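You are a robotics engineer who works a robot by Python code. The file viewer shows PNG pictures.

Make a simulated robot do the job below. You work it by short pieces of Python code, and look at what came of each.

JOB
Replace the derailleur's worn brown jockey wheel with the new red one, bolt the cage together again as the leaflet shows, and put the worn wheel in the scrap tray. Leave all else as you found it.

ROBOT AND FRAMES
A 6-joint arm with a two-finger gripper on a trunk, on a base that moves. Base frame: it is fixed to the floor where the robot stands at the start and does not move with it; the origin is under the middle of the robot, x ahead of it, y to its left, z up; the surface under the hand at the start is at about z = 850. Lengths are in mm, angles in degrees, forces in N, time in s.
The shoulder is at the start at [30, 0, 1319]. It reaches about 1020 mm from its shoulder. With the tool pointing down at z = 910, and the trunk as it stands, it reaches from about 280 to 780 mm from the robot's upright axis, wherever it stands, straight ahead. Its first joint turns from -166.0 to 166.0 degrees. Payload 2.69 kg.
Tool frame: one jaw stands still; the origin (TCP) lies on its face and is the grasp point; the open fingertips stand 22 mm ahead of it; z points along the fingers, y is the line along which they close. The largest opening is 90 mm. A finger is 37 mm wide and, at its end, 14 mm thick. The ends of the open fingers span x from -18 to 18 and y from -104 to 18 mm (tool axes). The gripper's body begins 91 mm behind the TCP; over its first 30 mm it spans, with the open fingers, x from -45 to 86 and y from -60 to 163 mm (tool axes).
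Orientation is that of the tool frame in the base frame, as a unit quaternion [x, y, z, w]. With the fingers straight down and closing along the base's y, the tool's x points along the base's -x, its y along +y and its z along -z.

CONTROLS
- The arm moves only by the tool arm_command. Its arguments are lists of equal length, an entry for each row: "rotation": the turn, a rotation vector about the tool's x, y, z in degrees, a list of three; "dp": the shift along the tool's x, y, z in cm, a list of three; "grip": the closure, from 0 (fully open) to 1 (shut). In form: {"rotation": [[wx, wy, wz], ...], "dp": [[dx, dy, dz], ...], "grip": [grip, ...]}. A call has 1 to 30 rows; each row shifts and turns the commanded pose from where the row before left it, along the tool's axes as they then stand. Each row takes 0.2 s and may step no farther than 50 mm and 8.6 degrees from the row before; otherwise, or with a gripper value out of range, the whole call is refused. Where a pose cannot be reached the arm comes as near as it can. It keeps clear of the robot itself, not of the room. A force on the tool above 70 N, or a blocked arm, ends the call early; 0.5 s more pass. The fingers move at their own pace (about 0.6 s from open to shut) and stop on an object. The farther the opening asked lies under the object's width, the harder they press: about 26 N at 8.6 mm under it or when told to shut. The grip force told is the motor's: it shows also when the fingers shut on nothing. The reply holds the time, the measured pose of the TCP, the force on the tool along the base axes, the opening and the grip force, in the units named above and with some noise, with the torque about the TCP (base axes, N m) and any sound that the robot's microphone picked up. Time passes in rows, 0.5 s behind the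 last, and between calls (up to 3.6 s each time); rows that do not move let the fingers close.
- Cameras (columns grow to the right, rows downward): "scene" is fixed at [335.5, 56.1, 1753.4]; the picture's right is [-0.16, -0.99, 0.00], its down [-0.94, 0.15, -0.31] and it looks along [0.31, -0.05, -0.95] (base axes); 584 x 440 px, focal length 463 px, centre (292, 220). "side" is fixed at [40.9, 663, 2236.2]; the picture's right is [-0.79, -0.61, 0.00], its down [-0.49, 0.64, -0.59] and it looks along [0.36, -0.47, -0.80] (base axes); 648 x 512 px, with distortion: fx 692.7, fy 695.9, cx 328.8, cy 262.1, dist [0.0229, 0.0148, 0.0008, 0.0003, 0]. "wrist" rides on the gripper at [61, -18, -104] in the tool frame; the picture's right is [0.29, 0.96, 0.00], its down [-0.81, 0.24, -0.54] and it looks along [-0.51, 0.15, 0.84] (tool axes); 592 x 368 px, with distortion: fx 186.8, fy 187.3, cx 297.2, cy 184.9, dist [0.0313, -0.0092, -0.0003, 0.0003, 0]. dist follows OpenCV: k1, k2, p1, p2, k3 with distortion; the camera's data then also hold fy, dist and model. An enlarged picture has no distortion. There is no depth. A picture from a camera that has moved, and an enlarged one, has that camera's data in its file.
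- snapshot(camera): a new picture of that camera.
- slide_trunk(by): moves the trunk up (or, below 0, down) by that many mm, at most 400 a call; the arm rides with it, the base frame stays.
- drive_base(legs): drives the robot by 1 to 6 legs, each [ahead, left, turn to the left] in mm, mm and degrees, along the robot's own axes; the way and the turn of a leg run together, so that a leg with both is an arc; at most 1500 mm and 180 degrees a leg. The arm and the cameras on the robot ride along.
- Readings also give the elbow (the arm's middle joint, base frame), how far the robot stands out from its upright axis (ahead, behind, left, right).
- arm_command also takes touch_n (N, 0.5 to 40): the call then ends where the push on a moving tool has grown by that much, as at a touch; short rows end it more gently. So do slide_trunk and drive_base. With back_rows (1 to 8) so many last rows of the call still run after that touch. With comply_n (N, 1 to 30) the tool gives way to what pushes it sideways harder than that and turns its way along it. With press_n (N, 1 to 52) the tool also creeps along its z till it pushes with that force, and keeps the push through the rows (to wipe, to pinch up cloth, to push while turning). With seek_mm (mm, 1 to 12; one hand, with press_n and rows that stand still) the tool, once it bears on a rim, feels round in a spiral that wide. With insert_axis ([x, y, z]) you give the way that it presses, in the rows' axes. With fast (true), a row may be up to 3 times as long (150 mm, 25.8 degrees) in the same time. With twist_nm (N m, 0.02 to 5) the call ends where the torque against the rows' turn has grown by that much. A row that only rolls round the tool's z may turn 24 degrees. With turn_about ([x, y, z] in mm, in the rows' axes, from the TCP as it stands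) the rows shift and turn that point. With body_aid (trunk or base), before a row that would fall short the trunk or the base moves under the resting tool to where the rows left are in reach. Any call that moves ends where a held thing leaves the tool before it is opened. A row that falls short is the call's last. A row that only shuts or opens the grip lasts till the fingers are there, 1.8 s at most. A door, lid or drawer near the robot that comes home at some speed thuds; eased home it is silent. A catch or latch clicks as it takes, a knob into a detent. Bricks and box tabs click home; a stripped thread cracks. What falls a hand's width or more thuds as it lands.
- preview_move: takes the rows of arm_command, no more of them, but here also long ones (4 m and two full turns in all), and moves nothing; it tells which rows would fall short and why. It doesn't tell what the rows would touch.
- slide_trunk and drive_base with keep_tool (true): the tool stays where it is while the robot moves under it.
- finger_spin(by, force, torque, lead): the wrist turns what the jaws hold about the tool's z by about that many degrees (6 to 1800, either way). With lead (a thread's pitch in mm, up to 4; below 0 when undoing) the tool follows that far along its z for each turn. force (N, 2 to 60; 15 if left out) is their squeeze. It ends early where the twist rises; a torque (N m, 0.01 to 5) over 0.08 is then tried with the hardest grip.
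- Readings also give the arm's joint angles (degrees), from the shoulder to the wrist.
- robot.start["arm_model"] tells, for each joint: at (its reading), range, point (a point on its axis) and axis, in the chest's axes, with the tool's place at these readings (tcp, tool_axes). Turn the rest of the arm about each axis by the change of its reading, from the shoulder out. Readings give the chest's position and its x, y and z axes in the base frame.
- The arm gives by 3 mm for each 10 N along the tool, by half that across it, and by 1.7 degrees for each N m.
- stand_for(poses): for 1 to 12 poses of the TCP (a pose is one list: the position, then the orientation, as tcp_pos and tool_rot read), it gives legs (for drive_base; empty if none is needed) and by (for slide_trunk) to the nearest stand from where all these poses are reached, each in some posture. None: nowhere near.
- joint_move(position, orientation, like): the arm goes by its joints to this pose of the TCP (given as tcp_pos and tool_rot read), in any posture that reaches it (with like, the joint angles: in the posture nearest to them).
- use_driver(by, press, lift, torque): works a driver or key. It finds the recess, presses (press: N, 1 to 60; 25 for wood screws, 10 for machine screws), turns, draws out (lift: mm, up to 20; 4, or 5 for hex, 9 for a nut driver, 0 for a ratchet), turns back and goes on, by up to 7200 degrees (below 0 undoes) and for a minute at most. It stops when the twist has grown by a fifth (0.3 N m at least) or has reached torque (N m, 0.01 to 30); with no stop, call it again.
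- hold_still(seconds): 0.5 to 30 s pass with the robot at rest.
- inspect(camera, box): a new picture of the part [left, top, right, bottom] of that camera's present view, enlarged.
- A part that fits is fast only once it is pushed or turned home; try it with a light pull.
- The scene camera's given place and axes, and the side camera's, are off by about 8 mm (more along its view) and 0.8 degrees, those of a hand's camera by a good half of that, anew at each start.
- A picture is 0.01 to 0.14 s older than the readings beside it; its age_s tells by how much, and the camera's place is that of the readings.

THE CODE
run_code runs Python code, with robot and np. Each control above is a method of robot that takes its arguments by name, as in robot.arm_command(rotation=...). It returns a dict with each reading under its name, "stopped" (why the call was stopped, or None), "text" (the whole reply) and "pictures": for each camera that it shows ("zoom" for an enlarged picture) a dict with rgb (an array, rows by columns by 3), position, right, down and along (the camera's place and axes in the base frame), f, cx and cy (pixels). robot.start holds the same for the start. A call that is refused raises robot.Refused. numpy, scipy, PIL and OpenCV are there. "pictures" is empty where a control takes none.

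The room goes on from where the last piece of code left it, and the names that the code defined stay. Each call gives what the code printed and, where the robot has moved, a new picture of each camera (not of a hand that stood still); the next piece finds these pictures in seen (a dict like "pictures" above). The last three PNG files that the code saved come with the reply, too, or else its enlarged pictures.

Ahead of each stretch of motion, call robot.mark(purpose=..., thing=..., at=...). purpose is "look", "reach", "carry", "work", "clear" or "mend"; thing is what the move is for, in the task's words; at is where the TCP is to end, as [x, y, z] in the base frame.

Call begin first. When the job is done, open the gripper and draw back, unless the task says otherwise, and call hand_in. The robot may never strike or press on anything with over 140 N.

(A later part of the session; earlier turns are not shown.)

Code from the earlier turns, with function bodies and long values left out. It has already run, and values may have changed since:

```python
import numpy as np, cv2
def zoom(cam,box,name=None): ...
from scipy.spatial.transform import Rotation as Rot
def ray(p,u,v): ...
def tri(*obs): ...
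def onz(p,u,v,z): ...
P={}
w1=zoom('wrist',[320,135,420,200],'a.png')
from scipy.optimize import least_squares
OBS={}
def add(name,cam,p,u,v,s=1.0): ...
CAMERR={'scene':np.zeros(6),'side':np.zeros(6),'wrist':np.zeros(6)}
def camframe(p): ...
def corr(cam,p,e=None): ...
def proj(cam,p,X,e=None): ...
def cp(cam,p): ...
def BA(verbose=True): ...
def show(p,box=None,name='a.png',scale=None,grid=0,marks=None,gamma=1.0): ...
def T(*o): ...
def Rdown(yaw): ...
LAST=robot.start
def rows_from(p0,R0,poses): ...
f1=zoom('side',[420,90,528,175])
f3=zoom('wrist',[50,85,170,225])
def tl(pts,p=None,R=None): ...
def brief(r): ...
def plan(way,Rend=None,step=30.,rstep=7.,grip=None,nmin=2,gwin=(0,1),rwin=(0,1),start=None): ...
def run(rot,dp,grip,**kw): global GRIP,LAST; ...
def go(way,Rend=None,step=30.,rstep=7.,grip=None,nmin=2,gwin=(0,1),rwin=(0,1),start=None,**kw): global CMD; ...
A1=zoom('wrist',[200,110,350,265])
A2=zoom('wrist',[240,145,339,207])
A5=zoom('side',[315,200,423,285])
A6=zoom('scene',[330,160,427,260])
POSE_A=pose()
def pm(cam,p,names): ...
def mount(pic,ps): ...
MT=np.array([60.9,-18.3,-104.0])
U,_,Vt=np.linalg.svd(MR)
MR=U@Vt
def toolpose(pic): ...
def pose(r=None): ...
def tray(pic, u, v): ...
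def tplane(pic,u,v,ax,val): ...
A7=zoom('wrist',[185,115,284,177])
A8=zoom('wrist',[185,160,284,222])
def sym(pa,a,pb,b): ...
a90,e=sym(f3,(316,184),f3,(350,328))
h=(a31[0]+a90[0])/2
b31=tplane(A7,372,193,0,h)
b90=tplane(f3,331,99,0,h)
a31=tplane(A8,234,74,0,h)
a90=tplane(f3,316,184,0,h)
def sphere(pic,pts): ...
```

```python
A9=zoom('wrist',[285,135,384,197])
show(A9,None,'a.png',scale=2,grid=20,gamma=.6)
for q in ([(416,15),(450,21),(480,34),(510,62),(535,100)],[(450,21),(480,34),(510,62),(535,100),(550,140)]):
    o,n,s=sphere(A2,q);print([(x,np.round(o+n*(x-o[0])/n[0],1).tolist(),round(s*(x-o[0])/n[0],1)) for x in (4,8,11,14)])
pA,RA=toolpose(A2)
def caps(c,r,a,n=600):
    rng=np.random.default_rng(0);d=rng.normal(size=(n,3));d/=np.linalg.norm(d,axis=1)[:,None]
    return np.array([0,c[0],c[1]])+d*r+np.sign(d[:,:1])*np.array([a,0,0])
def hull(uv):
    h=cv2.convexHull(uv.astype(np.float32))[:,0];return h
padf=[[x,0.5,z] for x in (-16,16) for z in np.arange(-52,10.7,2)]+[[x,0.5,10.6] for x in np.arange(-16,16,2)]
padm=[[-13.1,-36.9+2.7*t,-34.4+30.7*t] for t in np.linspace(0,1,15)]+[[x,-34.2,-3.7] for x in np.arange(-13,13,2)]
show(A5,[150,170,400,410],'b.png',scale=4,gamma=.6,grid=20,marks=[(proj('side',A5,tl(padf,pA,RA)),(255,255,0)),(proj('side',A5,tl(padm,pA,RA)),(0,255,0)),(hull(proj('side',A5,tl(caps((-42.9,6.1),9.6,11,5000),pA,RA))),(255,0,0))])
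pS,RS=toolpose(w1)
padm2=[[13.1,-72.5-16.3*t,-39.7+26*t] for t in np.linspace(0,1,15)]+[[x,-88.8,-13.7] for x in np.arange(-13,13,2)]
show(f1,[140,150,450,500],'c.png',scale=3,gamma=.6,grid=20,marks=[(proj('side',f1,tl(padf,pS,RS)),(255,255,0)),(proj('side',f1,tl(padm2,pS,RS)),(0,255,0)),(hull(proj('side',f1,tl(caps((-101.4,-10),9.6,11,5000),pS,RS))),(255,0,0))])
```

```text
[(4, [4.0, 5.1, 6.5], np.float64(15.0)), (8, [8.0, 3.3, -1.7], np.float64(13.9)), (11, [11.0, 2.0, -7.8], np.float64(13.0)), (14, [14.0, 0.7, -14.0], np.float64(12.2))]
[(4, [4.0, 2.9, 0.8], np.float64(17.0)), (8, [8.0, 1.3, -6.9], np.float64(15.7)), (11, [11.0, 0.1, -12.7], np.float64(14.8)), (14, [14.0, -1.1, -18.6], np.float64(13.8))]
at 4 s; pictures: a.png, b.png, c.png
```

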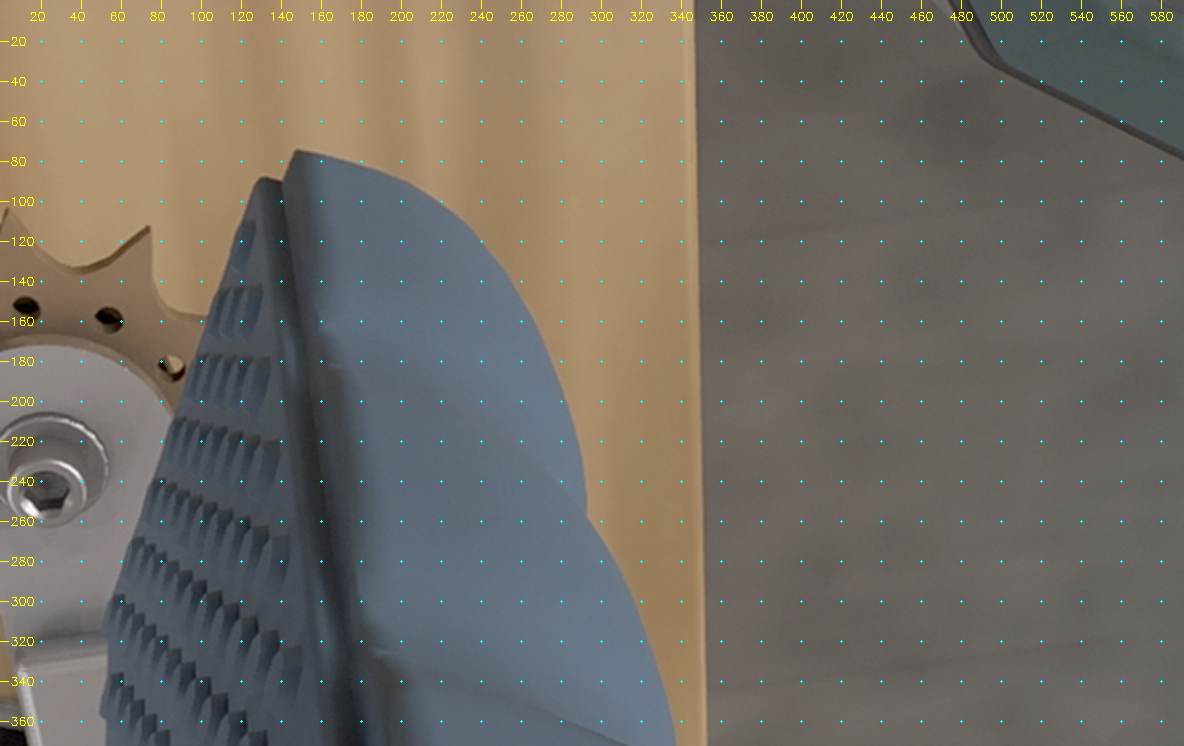

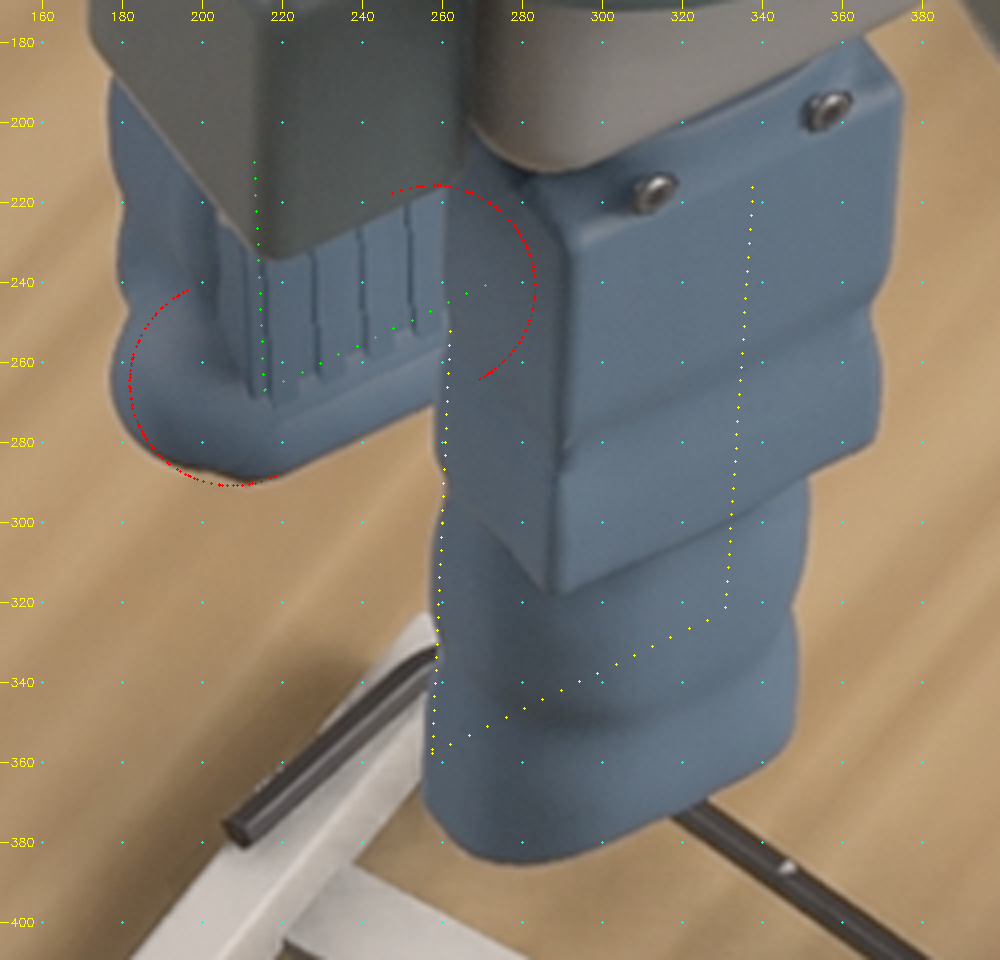

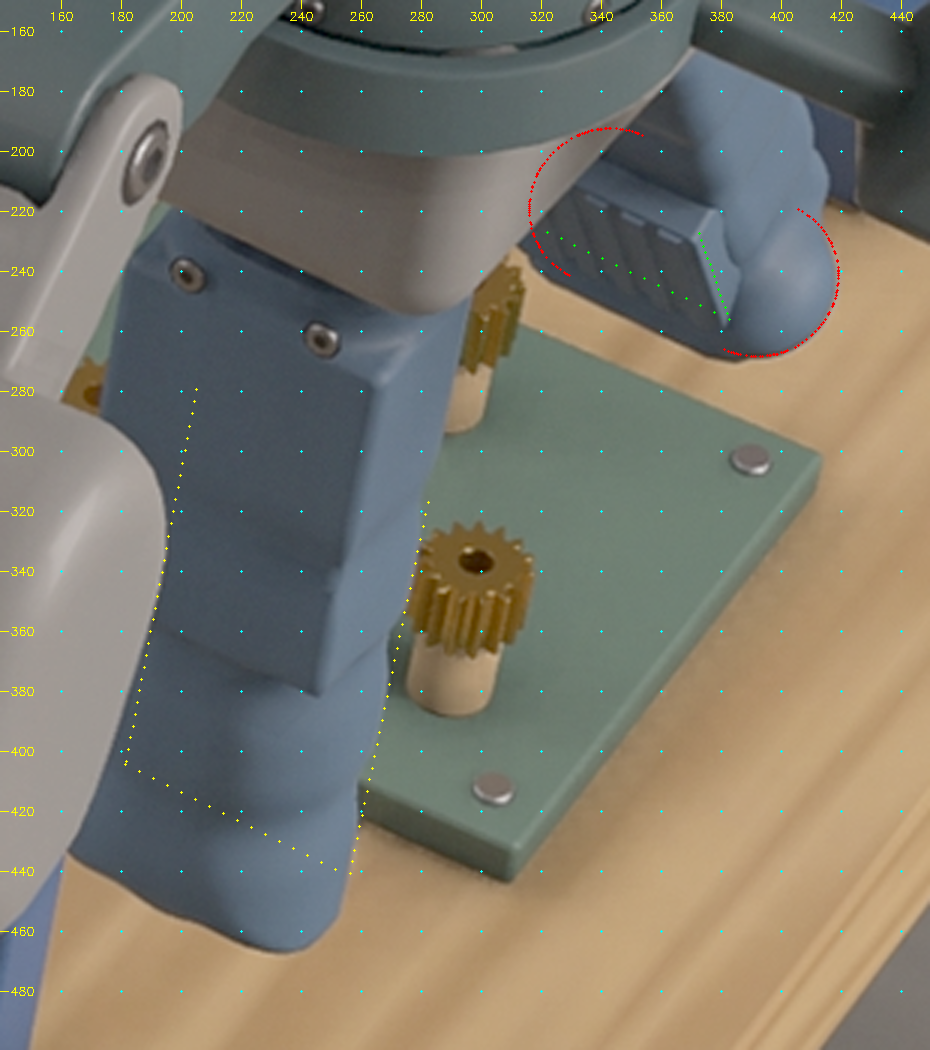

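```python
def tray2(cam,pic,u,v,ps):
    o,d=ray(cp(cam,pic),u,v);p,Q=ps
    return Q.inv().apply(o-p),Q.inv().apply(d)
def support(cam,pic,u,v,ps):
    o,d=tray2(cam,pic,u,v,ps);n=np.array([d[2],-d[1]]);n/=np.linalg.norm(n)
    if n[1]<0:n=-n
    return np.round(n,3).tolist(),round(float(n@o[1:]),1)
print('A5 fixed',[support('side',A5,u,v,(pA,RA)) for u,v in((290,384.5),(310,377),(335,365.5))])
print('f1 fixed',[support('side',f1,u,v,(pS,RS)) for u,v in((165,436),(190,449),(228,465.5))])
print('A6 fixed',[support('scene',A6,u,v,(pA,RA)) for u,v in((265,314),(290,317))])
print('A5 moving',[support('side',A5,u,v,(pA,RA)) for u,v in((220,288),(250,274))])
print('f1 moving',[support('side',f1,u,v,(pS,RS)) for u,v in((325,243),(375,268))])
# screws on the back of the fixed finger, seen in two poses
def ttri(rs):
    A=np.zeros((3,3));b=np.zeros(3)
    for o,d in rs:
        M=np.eye(3)-np.outer(d,d);A+=M;b+=M@o
    X=np.linalg.solve(A,b);return X,[round(float(np.linalg.norm(np.cross(X-o,d))),2) for o,d in rs]
print(ttri([tray2('side',A5,313,217.5,(pA,RA)),tray2('side',f1,202,241,(pS,RS)),tray2('scene',A6,284.5,229,(pA,RA))]))
print(ttri([tray2('side',A5,356.5,197,(pA,RA)),tray2('side',f1,246.5,263,(pS,RS))]))
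```

```text
A5 fixed [([0.854, 0.52], 20.0), ([0.854, 0.52], 20.8), ([0.854, 0.52], 21.0)]
f1 fixed [([0.732, 0.681], 20.6), ([0.732, 0.681], 20.7), ([0.732, 0.681], 19.8)]
A6 fixed [([0.951, 0.31], 21.2), ([0.95, 0.311], 20.4)]
A5 moving [([0.838, 0.546], -23.0), ([0.838, 0.545], -22.9)]
f1 moving [([0.692, 0.722], -66.5), ([0.692, 0.722], -66.2)]
(array([ -9.8,  21.8, -89.9]), [0.47, 0.7, 0.29])
(array([  8.2,  22.1, -89.9]), [0.58, 0.58])
at 4 s; pictures: none, as the robot has not moved
```

```python
def at(center,yaw,yoff,z,xoff=0):
    R=Rdown(yaw);q=np.array([center[0],center[1],z],float)+R.apply([xoff,yoff,0]);return q
YAW=93.2
tgt=at(P['boltR'],YAW,7,968)
robot.mark(purpose='reach',thing='bolt on the worn jockey wheel',at=[float(v) for v in at(P['boltR'],YAW,5,947)])
r=go([tgt+[0,-8,16],tgt],Rdown(YAW),grip=0.845,step=22,rstep=6)
print(pose()[0],tgt)
B1=zoom('wrist',[215,105,365,260])
B2=zoom('wrist',[245,135,344,197])
B3=zoom('wrist',[235,180,334,242])
B5=zoom('side',[290,225,398,310])
show(B1,None,'a.png',scale=2,gamma=.7,grid=20)
show(B2,None,'b.png',scale=2,gamma=.7,grid=20,marks=pm('wrist',B2,['boltR']))
show(B5,[150,150,470,450],'c.png',scale=3,gamma=.6,grid=20)
```

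```text
t 6.4 tcp [554.6, -67.8, 968.9] yaw 93.1 lean [0.49, -0.15] F [-0.3, 0.5, -0.6] M [-0.04, 0.0, -0.01] w 13.0 gf 0.1 j7 -99.9 stop: None
    ["joints allow a turn about the tool's z of: [270.0, -70.0]"]
[554.8 -66.1 967.8] [552.7 -67.5 968. ]
at 6 s; pictures: scene, wrist, side, a.png, b.png, c.png
```

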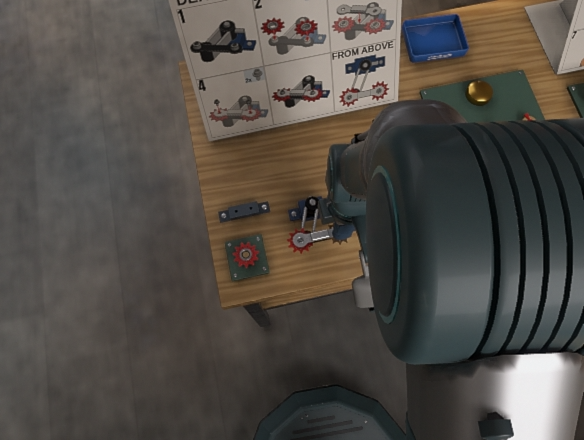

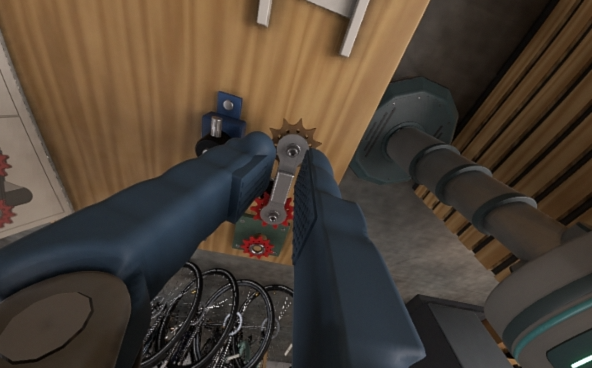

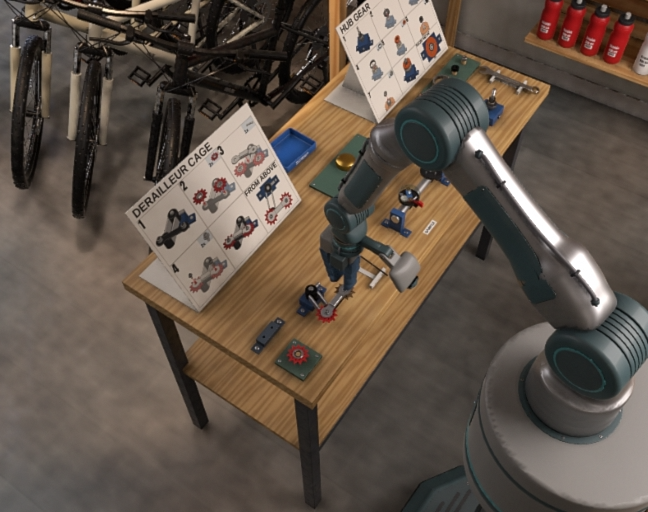

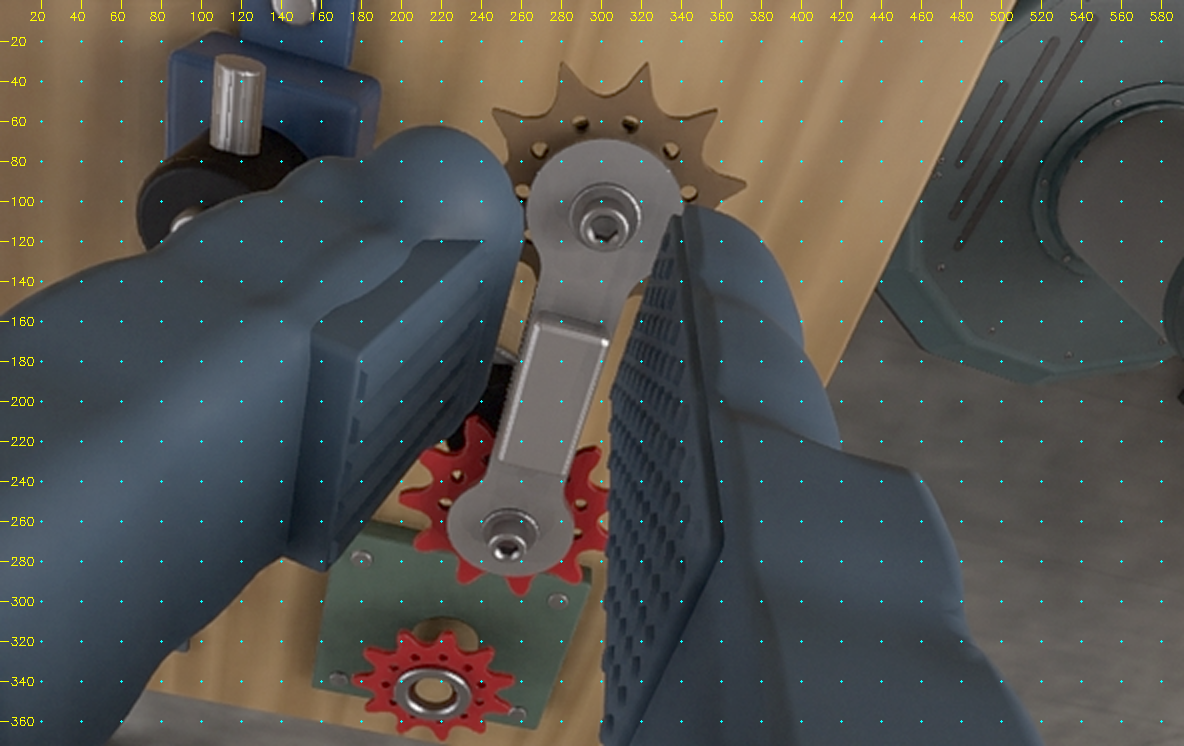

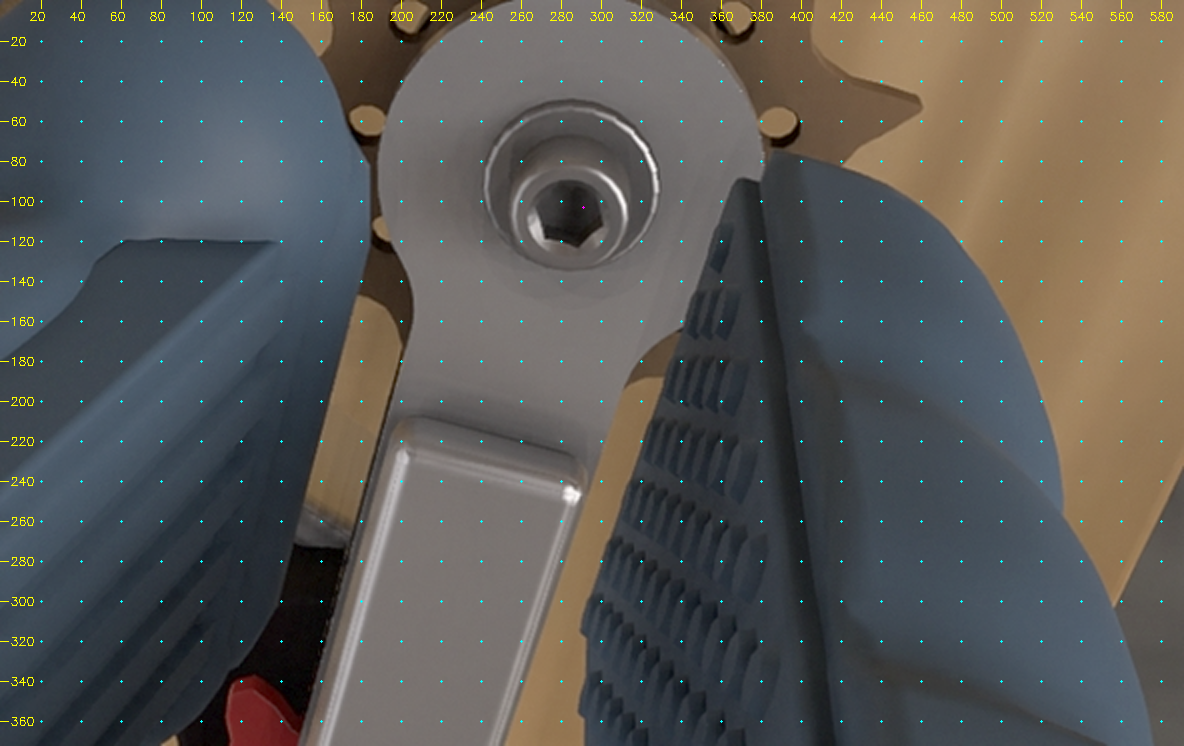

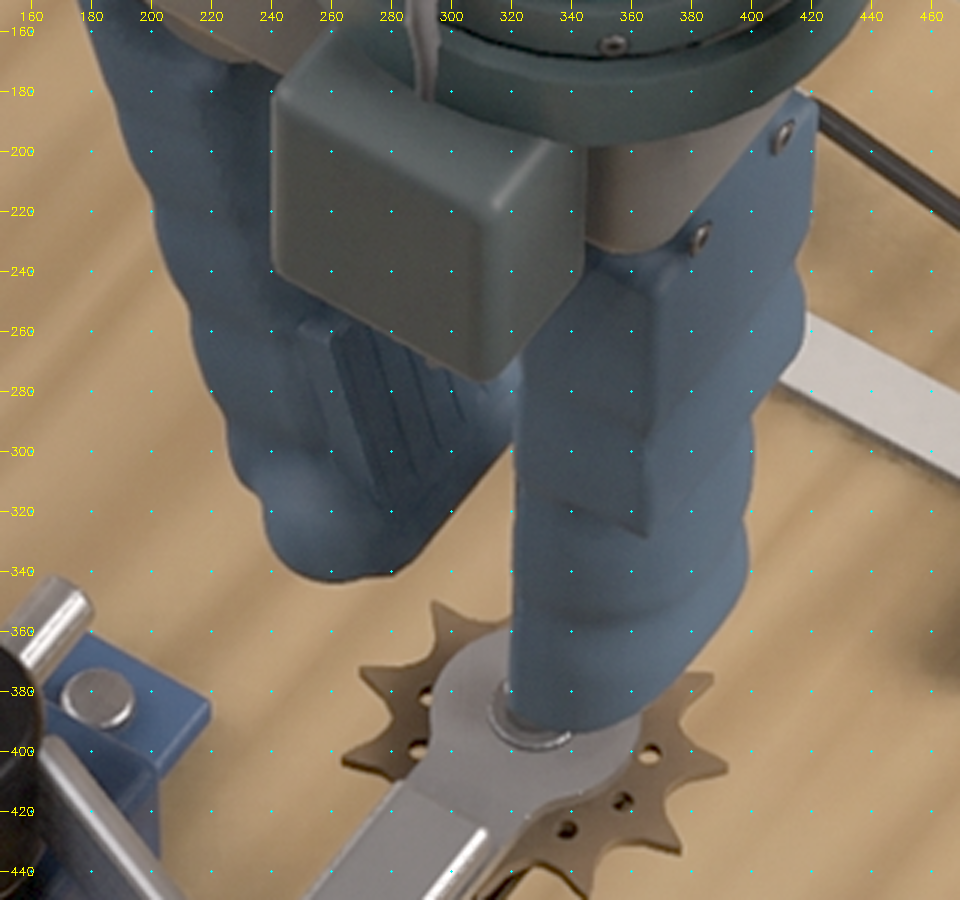

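```python
pB,RB=toolpose(B2)
print(proj('wrist',B2,P['boltR']))
B4=zoom('wrist',[225,205,324,267])
B6=zoom('wrist',[190,80,289,142])
B7=zoom('wrist',[205,120,304,182])
show(B4,None,'a.png',scale=2,gamma=.8,grid=20,marks=pm('wrist',B4,['boltL','peg','g2','g3','g1','g4']))
show(B6,None,'b.png',scale=2,gamma=.8,grid=20,marks=pm('wrist',B6,['blueR','pivot']))
show(B7,None,'c.png',scale=2,gamma=.6,grid=20)
```

```text
[291.1 103.1]
at 6 s; pictures: a.png, b.png, c.png
```

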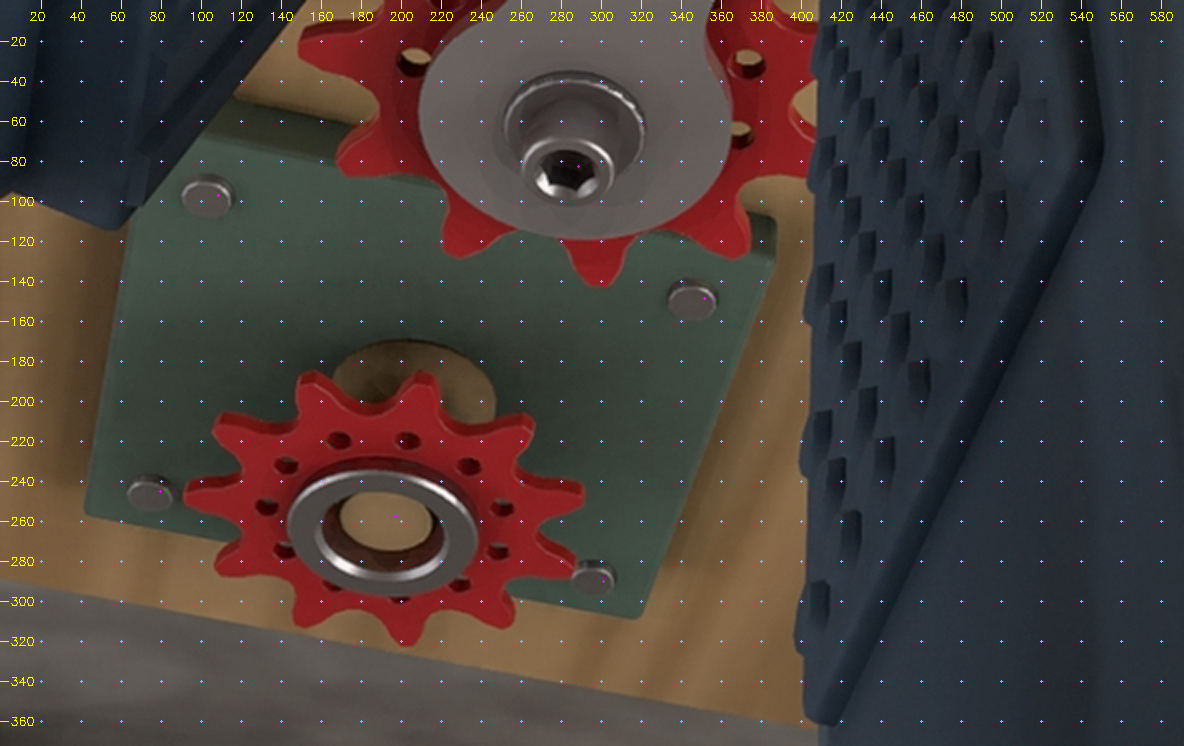

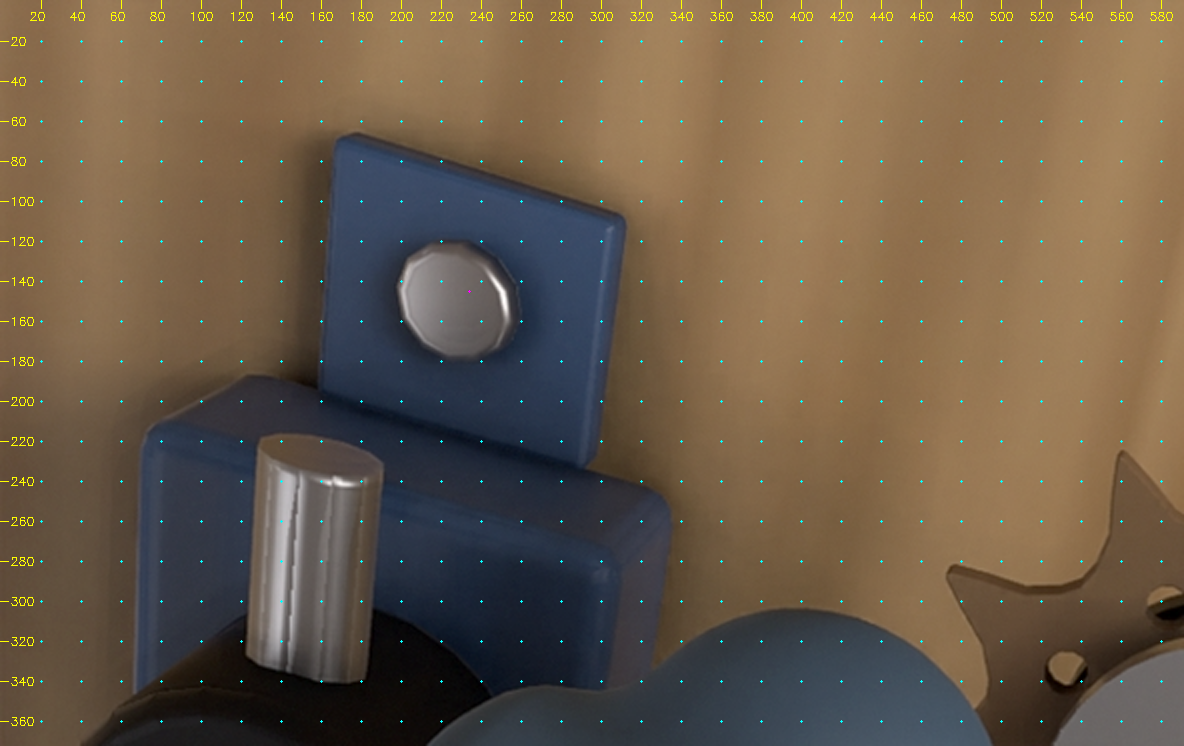

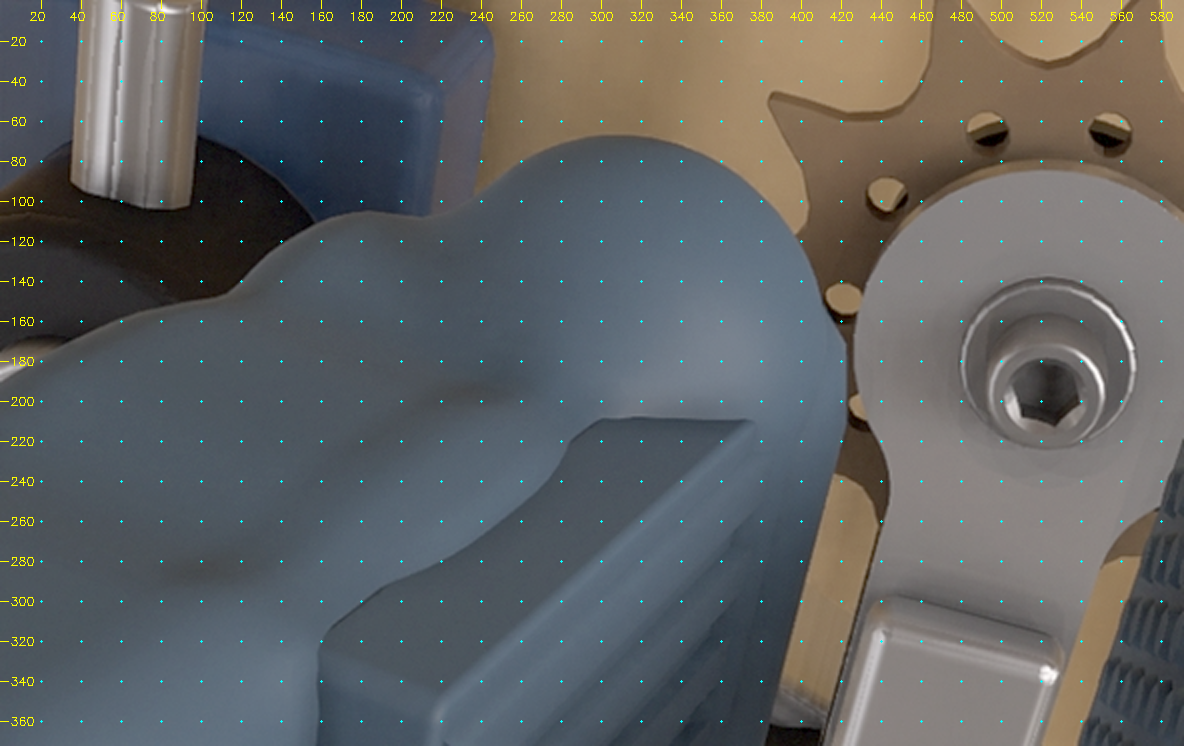

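```python
add('boltR','wrist',B2,284,107,1)
for k,(u,v) in dict(boltL=(283.3,86),peg=(192.3,258.7),g2=(102.3,99),g3=(345.7,150.3),g1=(73.7,247),g4=(296,289)).items(): add(k,'wrist',B4,u,v,1)
add('blueR','wrist',B6,227,151,1.5)
BA()
def hullprof():
    print('fixed',[support('side',B5,u,v,(pB,RB)) for u,v in((365,383),(380,367),(395,351))])
    print('moving',[support('side',B5,u,v,(pB,RB)) for u,v in((290,334),(315,304))])
    print('A5 fixed',[support('side',A5,u,v,(pA,RA)) for u,v in((290,384.5),(310,377),(335,365.5))])
    print('f1 fixed',[support('side',f1,u,v,(pS,RS)) for u,v in((165,436),(190,449),(228,465.5))])
    print('wrist fixed front edge',[support('wrist',B2,u,v,(pB,RB)) for u,v in((366,90),(330,185),(305,260))])
    print('wrist moving inner edge',[support('wrist',B2,u,v,(pB,RB)) for u,v in((184,112),(165,190),(143,285))])
    print('wrist moving inner edge 31',[support('wrist',A7,u,v,(pA,RA)) for u,v in((417,190),(400,285),(386,360))])
hullprof()
o,n,s=sphere(B7,[(250,87),(280,71),(308,66.5),(340,71),(370,88),(395,114),(408,141)]);print('sphere',[(x,np.round(o+n*(x-o[0])/n[0],1).tolist(),round(s*(x-o[0])/n[0],1)) for x in (9,11,13)])
print('pad',tplane(B7,375,210,0,13.1),tplane(B7,218,355,0,13.1))
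print('nub sym',sym(B2,(184,82),B2,(137,303)),sym(B2,(184,110),B2,(120,333)))
print('fixed pad',sym(B2,(367,89),B2,(291,305)))
print('fixed tip corner',ttri([tray(B2,386,76),(lambda o,d:(o*[-1,1,1],d*[-1,1,1]))(*tray2('side',B5,319.5,385,(pB,RB)))]))
```

```text
boltL [554.4  10.7 929.5] [0.8 0.8 3.8] [0.3, 0.5, 1.2, 0.5]
boltR [559.3 -63.8 929.4] [0.7 0.7 3.8] [0.8, 1.0, 0.9, 1.2, 0.0]
pivot [629.2 -25.9 908.1] [0.9 0.9 3.9] [0.7, 0.3, 1.0, 0.8]
blueL [626.3  11.1 863.1] [1.2 1.1 4.4] [0.5, 0.6]
blueR [631.8 -63.1 862.9] [0.8 0.9 4. ] [1.4, 0.1, 1.0, 0.8]
holeA [647.4 125.2 871. ] [1.1 1.3 4. ] [0.8, 0.2, 0.1, 0.3]
holeB [649.3  95.1 871.1] [1.1 1.2 4. ] [0.8, 0.3, 0.3, 0.2]
hldL [645.7 152.1 860.8] [1.4 1.4 4.4] [0.5, 0.4]
hldR [651.1  67.8 860.5] [1.1 1.2 4. ] [0.7, 0.2, 0.1, 0.3]
peg [552.7 116.7 884. ] [0.9 1.1 3.9] [0.3, 0.4, 0.0]
g1 [581.9 147.1 865.2] [1.  1.2 3.9] [0.5, 0.6, 1.1, 1.2]
g2 [585.5  90.1 865.1] [0.9 1.1 3.9] [0.5, 0.6, 1.3, 1.3]
g3 [523.5  86.  864.7] [0.9 1.  3.9] [0.7, 0.4, 1.3, 0.5]
g4 [519.8 143.1 864.9] [1.  1.1 3.9] [0.4, 0.4, 0.8, 0.3]
keyShortTip [ 618.1 -164.   870.7] [0.9 0.8 4. ] [0.8, 0.2, 0.3, 0.4]
keyMid [ 570.7 -194.2  871.4] [0.8 0.7 4. ] [0.7, 0.3, 1.1, 0.2]
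keyLongTip [ 523.5 -190.5  869.6] [0.7 0.6 3.9] [1.0, 1.3, 1.5, 0.1]
sampleScrewNear [ 566.8 -336.3  861.4] [1.3 1.2 4.3] [0.3, 0.2, 0.1]
bellG1 [ 705.1 -327.3  866.9] [2.1 1.5 4.9] [0.1, 0.2]
bellG2 [ 716.2 -547.8  869.8] [2.9 2.5 5.5] [1.9, 0.7, 3.3]
bellG3 [ 857.5 -318.2  865.1] [2.2 2.  4.7] [0.3, 0.1]
whitegear [ 739.4 -438.   886.5] [2.1 1.5 4.5] [0.6, 0.5, 0.3, 0.3]
sampleR [ 579.4 -547.5  865.7] [2.5 2.6 6. ] [0.2, 0.2]
trayFR [1037.7 -435.9  878.7] [ 7.2  6.1 10. ] [0.7, 0.9]
trayNR [ 942.6 -432.6  881.3] [ 6.5  6.1 10.1] [0.8, 1.1]
trayNL [ 942.7 -307.1  883.5] [5.1 4.1 8.3] [0.7, 0.9]
scene [-1.35, 2.02, 1.37, -0.4, -0.19, 0.13] [2.49, 2.62, 3.56, 0.16, 0.17, 0.15]
side [5.32, 3.25, -12.21, 0.07, -0.42, -0.36] [4.34, 4.19, 5.16, 0.16, 0.16, 0.16]
wrist [-1.65, 3.75, 3.03, -0.06, 0.35, -0.46] [0.87, 1.99, 3.11, 0.12, 0.1, 0.12]
fixed [([0.943, 0.332], 20.5), ([0.944, 0.331], 21.0), ([0.944, 0.331], 21.6)]
moving [([0.935, 0.355], -12.8), ([0.935, 0.355], -12.8)]
A5 fixed [([0.853, 0.522], 21.1), ([0.853, 0.522], 21.8), ([0.853, 0.522], 22.0)]
f1 fixed [([0.733, 0.68], 21.3), ([0.733, 0.68], 21.3), ([0.733, 0.681], 20.3)]
wrist fixed front edge [([-0.986, 0.167], 1.0), ([-0.986, 0.165], 1.2), ([-0.986, 0.167], 1.0)]
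wrist moving inner edge [([-1.0, 0.01], 17.4), ([-1.0, 0.012], 17.3), ([-1.0, 0.016], 16.9)]
wrist moving inner edge 31 [([0.994, 0.11], -29.8), ([0.994, 0.108], -29.6), ([0.994, 0.107], -29.5)]
sphere [(9, [9.0, -28.6, 3.2], np.float64(9.6)), (11, [11.0, -28.2, -1.3], np.float64(9.2)), (13, [13.0, -27.7, -5.9], np.float64(8.8))]
pad [ 13.1 -21.4 -11.5] [ 13.1 -28.1 -39.8]
nub sym (array([ 13.2, -17.6,  -0.3]), np.float64(0.5893927470588227)) (array([ 13.2, -17.8,  -6.6]), np.float64(0.21800882569069258))
fixed pad (array([14.3,  0.7,  9.2]), np.float64(0.07142213567969058))
fixed tip corner (array([15.9,  2.6, 17.5]), [2.58, 2.58])
at 6 s; pictures: none, as the robot has not moved
```

```python
B8=zoom('wrist',[205,165,304,227])
show(B8,None,'a.png',scale=2,gamma=.5,grid=20)
show(B5,[220,240,410,410],'b.png',scale=5,gamma=.5,grid=10)
def jaw():
    print('rear 31',sym(A8,(234,74),A8,(211,345)),'rear 90',sym(f3,(316,184),f3,(350,328)))
    for h in (12.3,):
      for nme,(pa,a),(pb,b) in (('90',(f3,(316,184)),(f3,(331,99))),('31',(A8,(234,74)),(A7,(372,193))),('13',(B7,(218,355)),(B7,(375,210)))):
        a=tplane(pa,*a,0,h);b=tplane(pb,*b,0,h);d=b-a
        print(nme,a,b,round(np.linalg.norm(d),1),round(np.degrees(np.arctan2(d[1],d[2])),1))
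jaw()
print(tray(B2,300,200)[0])
```

```text
rear 31 (array([ 12.6, -35.2, -37.2]), np.float64(0.31455471119309497)) rear 90 (array([ 12.6, -69.1, -42.6]), np.float64(0.21903592736938013))
90 [ 12.3 -69.6 -42.4] [ 12.3 -84.8 -18. ] 28.8 -32.0
31 [ 12.3 -35.7 -36.8] [ 12.3 -33.   -7.3] 29.7 5.2
13 [ 12.3 -28.3 -38.6] [ 12.3 -21.4  -9.8] 29.7 13.5
[  55.8  -18.5 -103.5]
at 6 s; pictures: a.png, b.png
```

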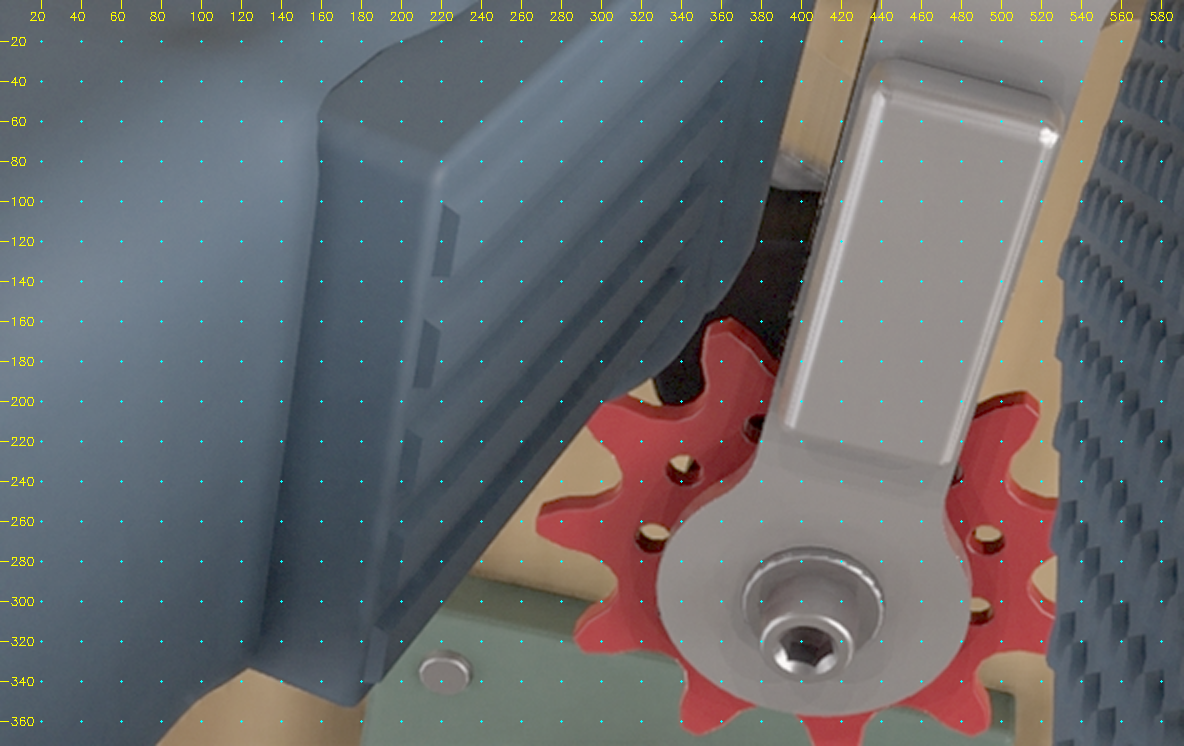

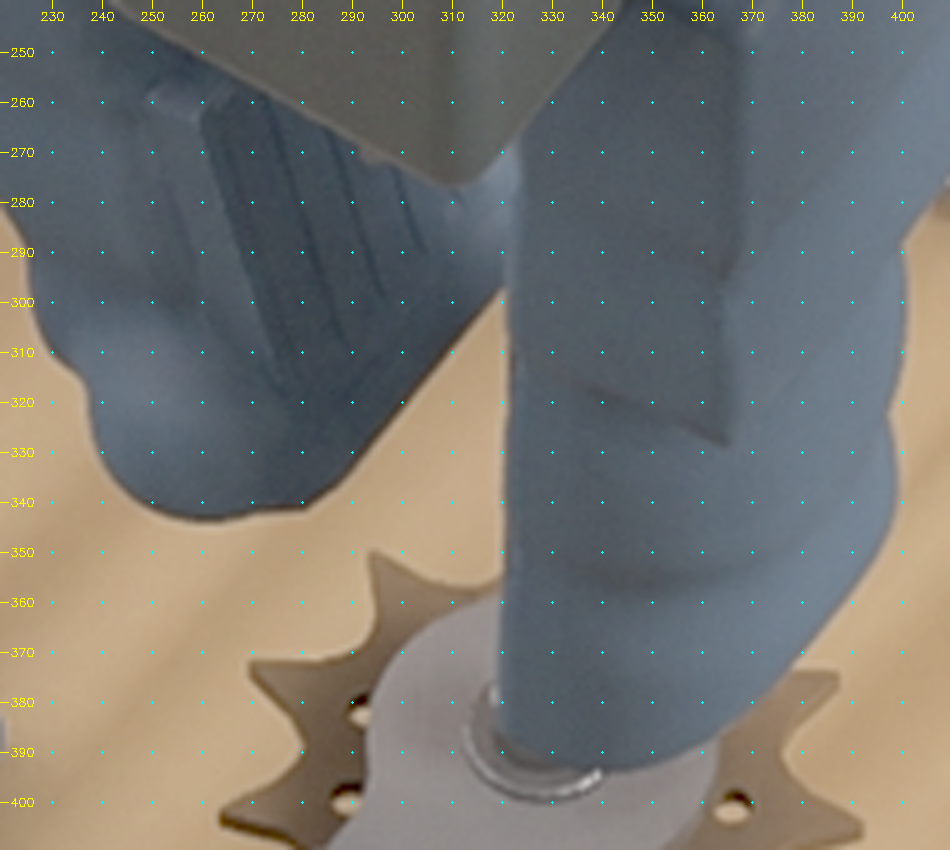

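```python
r=robot.hold_still(seconds=1.0);brief(r);LAST=r
C2=zoom('wrist',[245,135,344,197])
print(toolpose(C2)[0],toolpose(B2)[0],np.degrees((toolpose(C2)[1].inv()*RB).as_rotvec()).round(2).tolist(),C2['age_s'],B2['age_s'])
show(C2,None,'a.png',scale=2,gamma=.7,grid=20)
```

```text
t 7.4 tcp [554.4, -67.8, 968.7] yaw 93.0 lean [0.41, -0.23] F [-0.2, -0.5, -0.3] M [0.01, 0.0, -0.01] w 13.7 gf 0.1 j7 -99.9 stop: None
    ['mean force: [-0.12, 0.34, 0.12]']
[554.6 -66.1 967.6] [554.8 -66.1 967.8] [0.05, 0.0, -0.02] 0.105 0.103
at 7 s; pictures: scene, wrist, side, a.png
```

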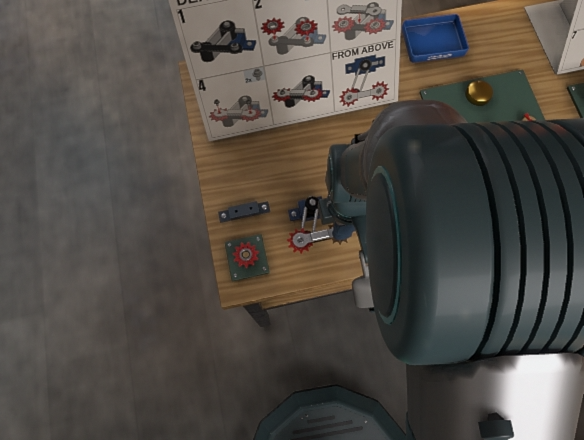

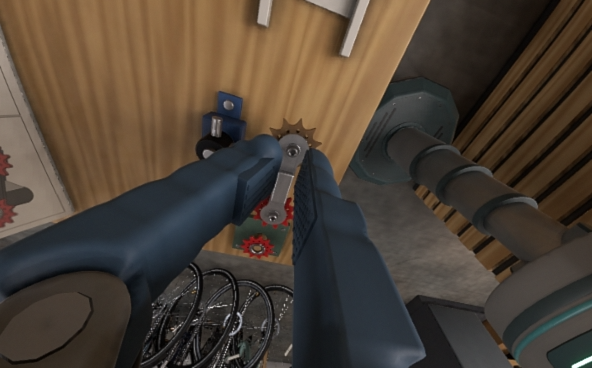

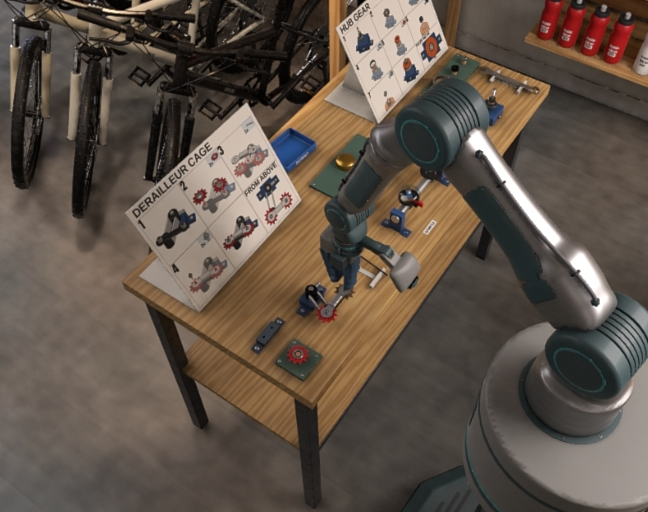

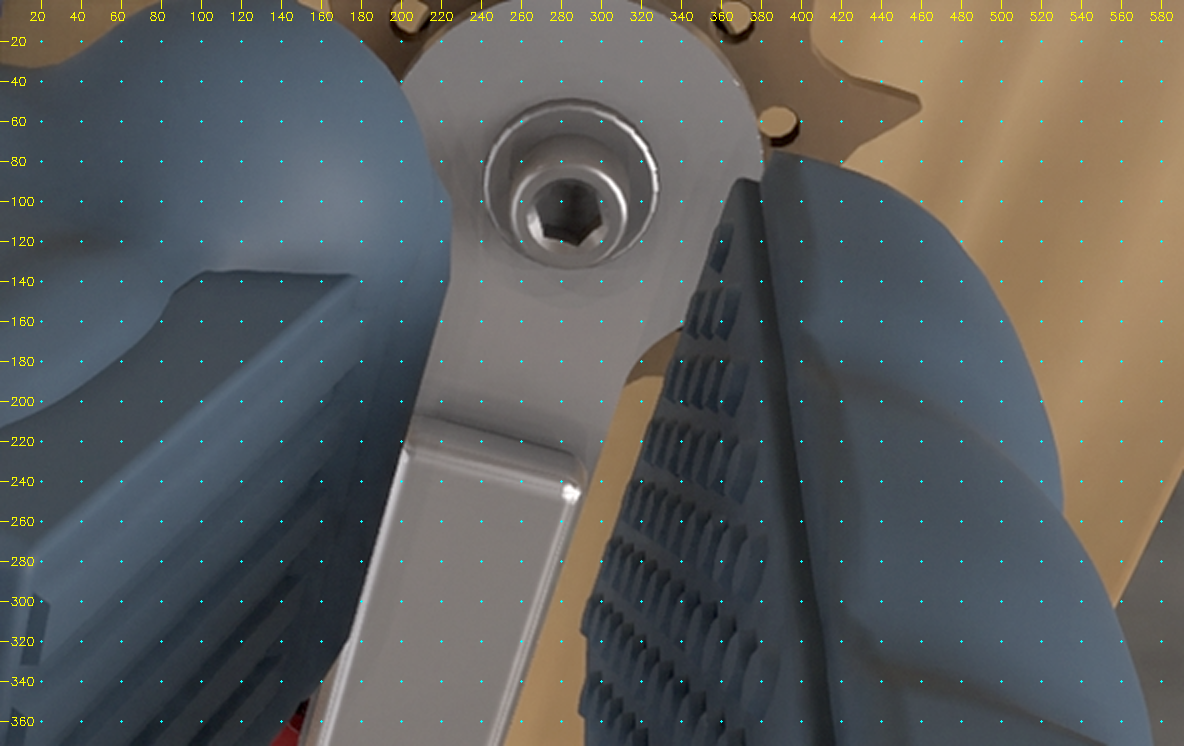

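```python
import copy
READ={'S':pose(robot.start),'A':POSE_A,'B':(np.array([554.5,-67.8,968.8]),RB)}
CAMP={'S':(pS,RS),'A':(pA,RA),'B':(pB,RB)}
for k in READ: print(k,READ[k][0]-CAMP[k][0],CAMP[k][1].inv().apply(READ[k][0]-CAMP[k][0]))
def key(p): return tuple(np.round(p['position'],1))
def BA2(shift=None,psd=0.0,rsd=0.0,verbose=False,store=False):
    shift=shift or {}
    names=[k for k in OBS if len(OBS[k])>=2]
    keys=sorted({key(p) for k in names for c,p,*_ in OBS[k] if c=='wrist'})
    X0=[P[k] if k in P else tri(*[(cp(c,p),u,v) for c,p,u,v,s in OBS[k]])[0] for k in names]
    cams=['scene','side','wrist']
    sig={'scene':[5,5,8,.5,.5,.5],'side':[5,5,8,.5,.5,.5],'wrist':[2.7,2.7,4,.3,.3,.3]}
    # flatten
    rowsI=[];O=[];RR=[];K=[];UV=[];S=[];C=[];KI=[]
    for i,k in enumerate(names):
        for c,p,u,v,s in OBS[k]:
            o,R=camframe(p)
            if c=='wrist': o=o+shift.get(key(p),0)
            _,d=ray(p,u,v);dc=np.linalg.solve(np.column_stack([p['right'],p['down'],p['along']]),d)
            rowsI.append(i);O.append(o);RR.append(R);UV.append(dc[:2]/dc[2]);S.append(s/p['f']);C.append(cams.index(c));KI.append(keys.index(key(p)) if c=='wrist' else -1)
    rowsI,O,RR,UV,S,C,KI=map(np.array,(rowsI,O,RR,UV,S,C,KI));nk=len(keys)
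    SG=np.concatenate([sig[c] for c in cams])
    def res(x):
        E=x[:18].reshape(3,6);N=np.vstack([x[18:18+6*nk].reshape(nk,6),np.zeros(6)]);X=x[18+6*nk:].reshape(-1,3)
        Re=Rot.from_rotvec(np.radians(E[C,3:]+N[KI,3:]*rsd)).as_matrix()
        c=np.einsum('nji,nj->ni',RR,X[rowsI]-O-N[KI,:3]*psd)-E[C,:3]
        c=np.einsum('nji,nj->ni',Re,c)
        r=(c[:,:2]/c[:,2:]-UV)/S[:,None]
        return np.r_[x[:18]/SG,x[18:18+6*nk],r.ravel()]
    x0=np.concatenate([CAMERR[c] for c in cams]+[np.zeros(6*nk)]+X0)
    s=least_squares(res,x0,loss='soft_l1',f_scale=2.5)
    sd=np.sqrt(np.diag(np.linalg.inv(s.jac.T@s.jac)))
    print('cost',round(s.cost,1),'prior',round(.5*float((s.fun[:18]**2).sum()),1))
    for i,c in enumerate(cams): print(' ',c,np.round(s.x[6*i:6*i+6],2).tolist(),np.round(sd[6*i:6*i+6],2).tolist())
    print('  wrist offset in tool',MR@s.x[12:15])
    if psd: 
        for j,k in enumerate(keys): print('  pose',k,np.round(s.x[18+6*j:21+6*j]*psd,2).tolist(),np.round(s.x[21+6*j:24+6*j]*rsd,2).tolist())
    X=s.x[18+6*nk:].reshape(-1,3)
    for i,k in enumerate(names):
        if verbose or k in('boltR','boltL','peg','holeA','holeB'): print('  ',k,X[i],sd[18+6*nk+3*i:21+6*nk+3*i],np.round(np.linalg.norm(s.fun[18+6*nk:].reshape(-1,2)[rowsI==i],axis=1),1))
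    if store:
        for i,c in enumerate(cams): CAMERR[c]=s.x[6*i:6*i+6]
        for i,k in enumerate(names): P[k]=X[i]
BA2()
BA2(shift={key(pc):READ[k][0]-CAMP[k][0] for k,pc in(('S',w1),('A',A2),('B',B2))})
BA2(psd=0.8,rsd=0.03)
```

```text
S [-0.6  0.7 -1.4] [0.6 0.7 1.4]
A [-1.2  0.5  0.6] [ 0.   1.3 -0.6]
B [-0.3 -1.7  1. ] [ 1.7  0.4 -1. ]
cost 19.2 prior 6.4
  scene [-1.45, 1.98, 1.24, -0.4, -0.18, 0.13] [2.46, 2.57, 3.45, 0.16, 0.16, 0.15]
  side [5.28, 3.26, -12.11, 0.07, -0.42, -0.36] [4.15, 4.1, 4.97, 0.15, 0.15, 0.16]
  wrist [-1.66, 3.87, 2.84, -0.06, 0.35, -0.45] [0.85, 1.92, 3.0, 0.12, 0.1, 0.11]
  wrist offset in tool [-5.1 -0.2  0.3]
   boltL [554.4  10.7 929.7] [0.8 0.8 3.6] [0.3 0.5 0.8 0.5]
   boltR [559.3 -63.8 929.7] [0.7 0.7 3.6] [0.8 1.  0.6 1.2 0. ]
   holeA [647.4 125.1 871.3] [1.1 1.2 3.8] [0.5 0.1 0.1 0.3]
   holeB [649.3  95.  871.3] [1.1 1.2 3.8] [0.5 0.2 0.2 0.2]
   peg [552.7 116.7 884.2] [0.9 1.1 3.7] [0.2 0.3 0. ]
cost 31.8 prior 15.4
  scene [-4.2, -2.2, -3.58, -0.52, -0.26, 0.32] [2.52, 2.62, 3.67, 0.16, 0.17, 0.15]
  side [1.1, 2.09, -24.49, -0.04, -0.43, -0.16] [3.88, 4.09, 5.48, 0.15, 0.14, 0.16]
  wrist [-8.05, 2.77, 4.76, -0.23, 0.7, -0.13] [0.92, 1.93, 3.07, 0.12, 0.1, 0.11]
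  wrist offset in tool [-7.  -6.3  2.5]
   boltL [558.5  14.2 925.3] [0.8 0.8 3.7] [0.8 0.3 1.6 1.3]
   boltR [563.3 -61.4 924.5] [0.8 0.7 3.7] [0.5 0.5 0.5 1.5 0.9]
   holeA [652.3 129.6 866.9] [1.1 1.3 3.9] [0.6 0.2 0.7 0.6]
   holeB [654.3  99.2 866.7] [1.1 1.2 3.9] [0.6 0.2 0.7 0.5]
   peg [556.7 121.4 880. ] [0.9 1.1 3.8] [0.2 0.4 0.1]
cost 11.3 prior 2.4
  scene [0.22, 1.55, 4.35, -0.29, -0.09, 0.67] [2.61, 2.64, 3.63, 0.17, 0.16, 0.2]
  side [2.92, 0.51, -6.02, 0.07, -0.27, 0.18] [4.03, 4.03, 6.27, 0.15, 0.15, 0.21]
  wrist [-1.25, 1.75, 1.83, -0.08, 0.05, 0.06] [1.4, 1.93, 2.92, 0.12, 0.15, 0.18]
  wrist offset in tool [-2.7 -0.5  0.6]
  pose (np.float64(425.5), np.float64(-397.3), np.float64(1247.8)) [-0.04, -0.04, -0.33] [0.0, -0.0, 0.0]
  pose (np.float64(538.9), np.float64(-178.8), np.float64(1125.5)) [0.5, 0.26, 0.3] [0.0, -0.01, 0.01]
  pose (np.float64(575.4), np.float64(-125.6), np.float64(1072.2)) [-0.33, -0.2, 0.05] [-0.0, 0.01, -0.01]
   boltL [555.9   7.7 930.3] [1.4 1.5 3.7] [0.2 0.4 0.7 0.4]
   boltR [560.  -66.5 930.4] [1.3 1.3 3.7] [0.6 0.6 0.5 0.4 0.4]
   holeA [649.8 120.9 872.2] [1.8 2.  4. ] [0.3 0.1 0.2 0.1]
   holeB [651.5  90.9 872.3] [1.8 1.9 3.9] [0.3 0.3 0.  0.1]
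   peg [555.2 113.3 884.9] [1.6 1.8 3.9] [0.4 0.2 0.1]
at 7 s; pictures: none, as the robot has not moved
```

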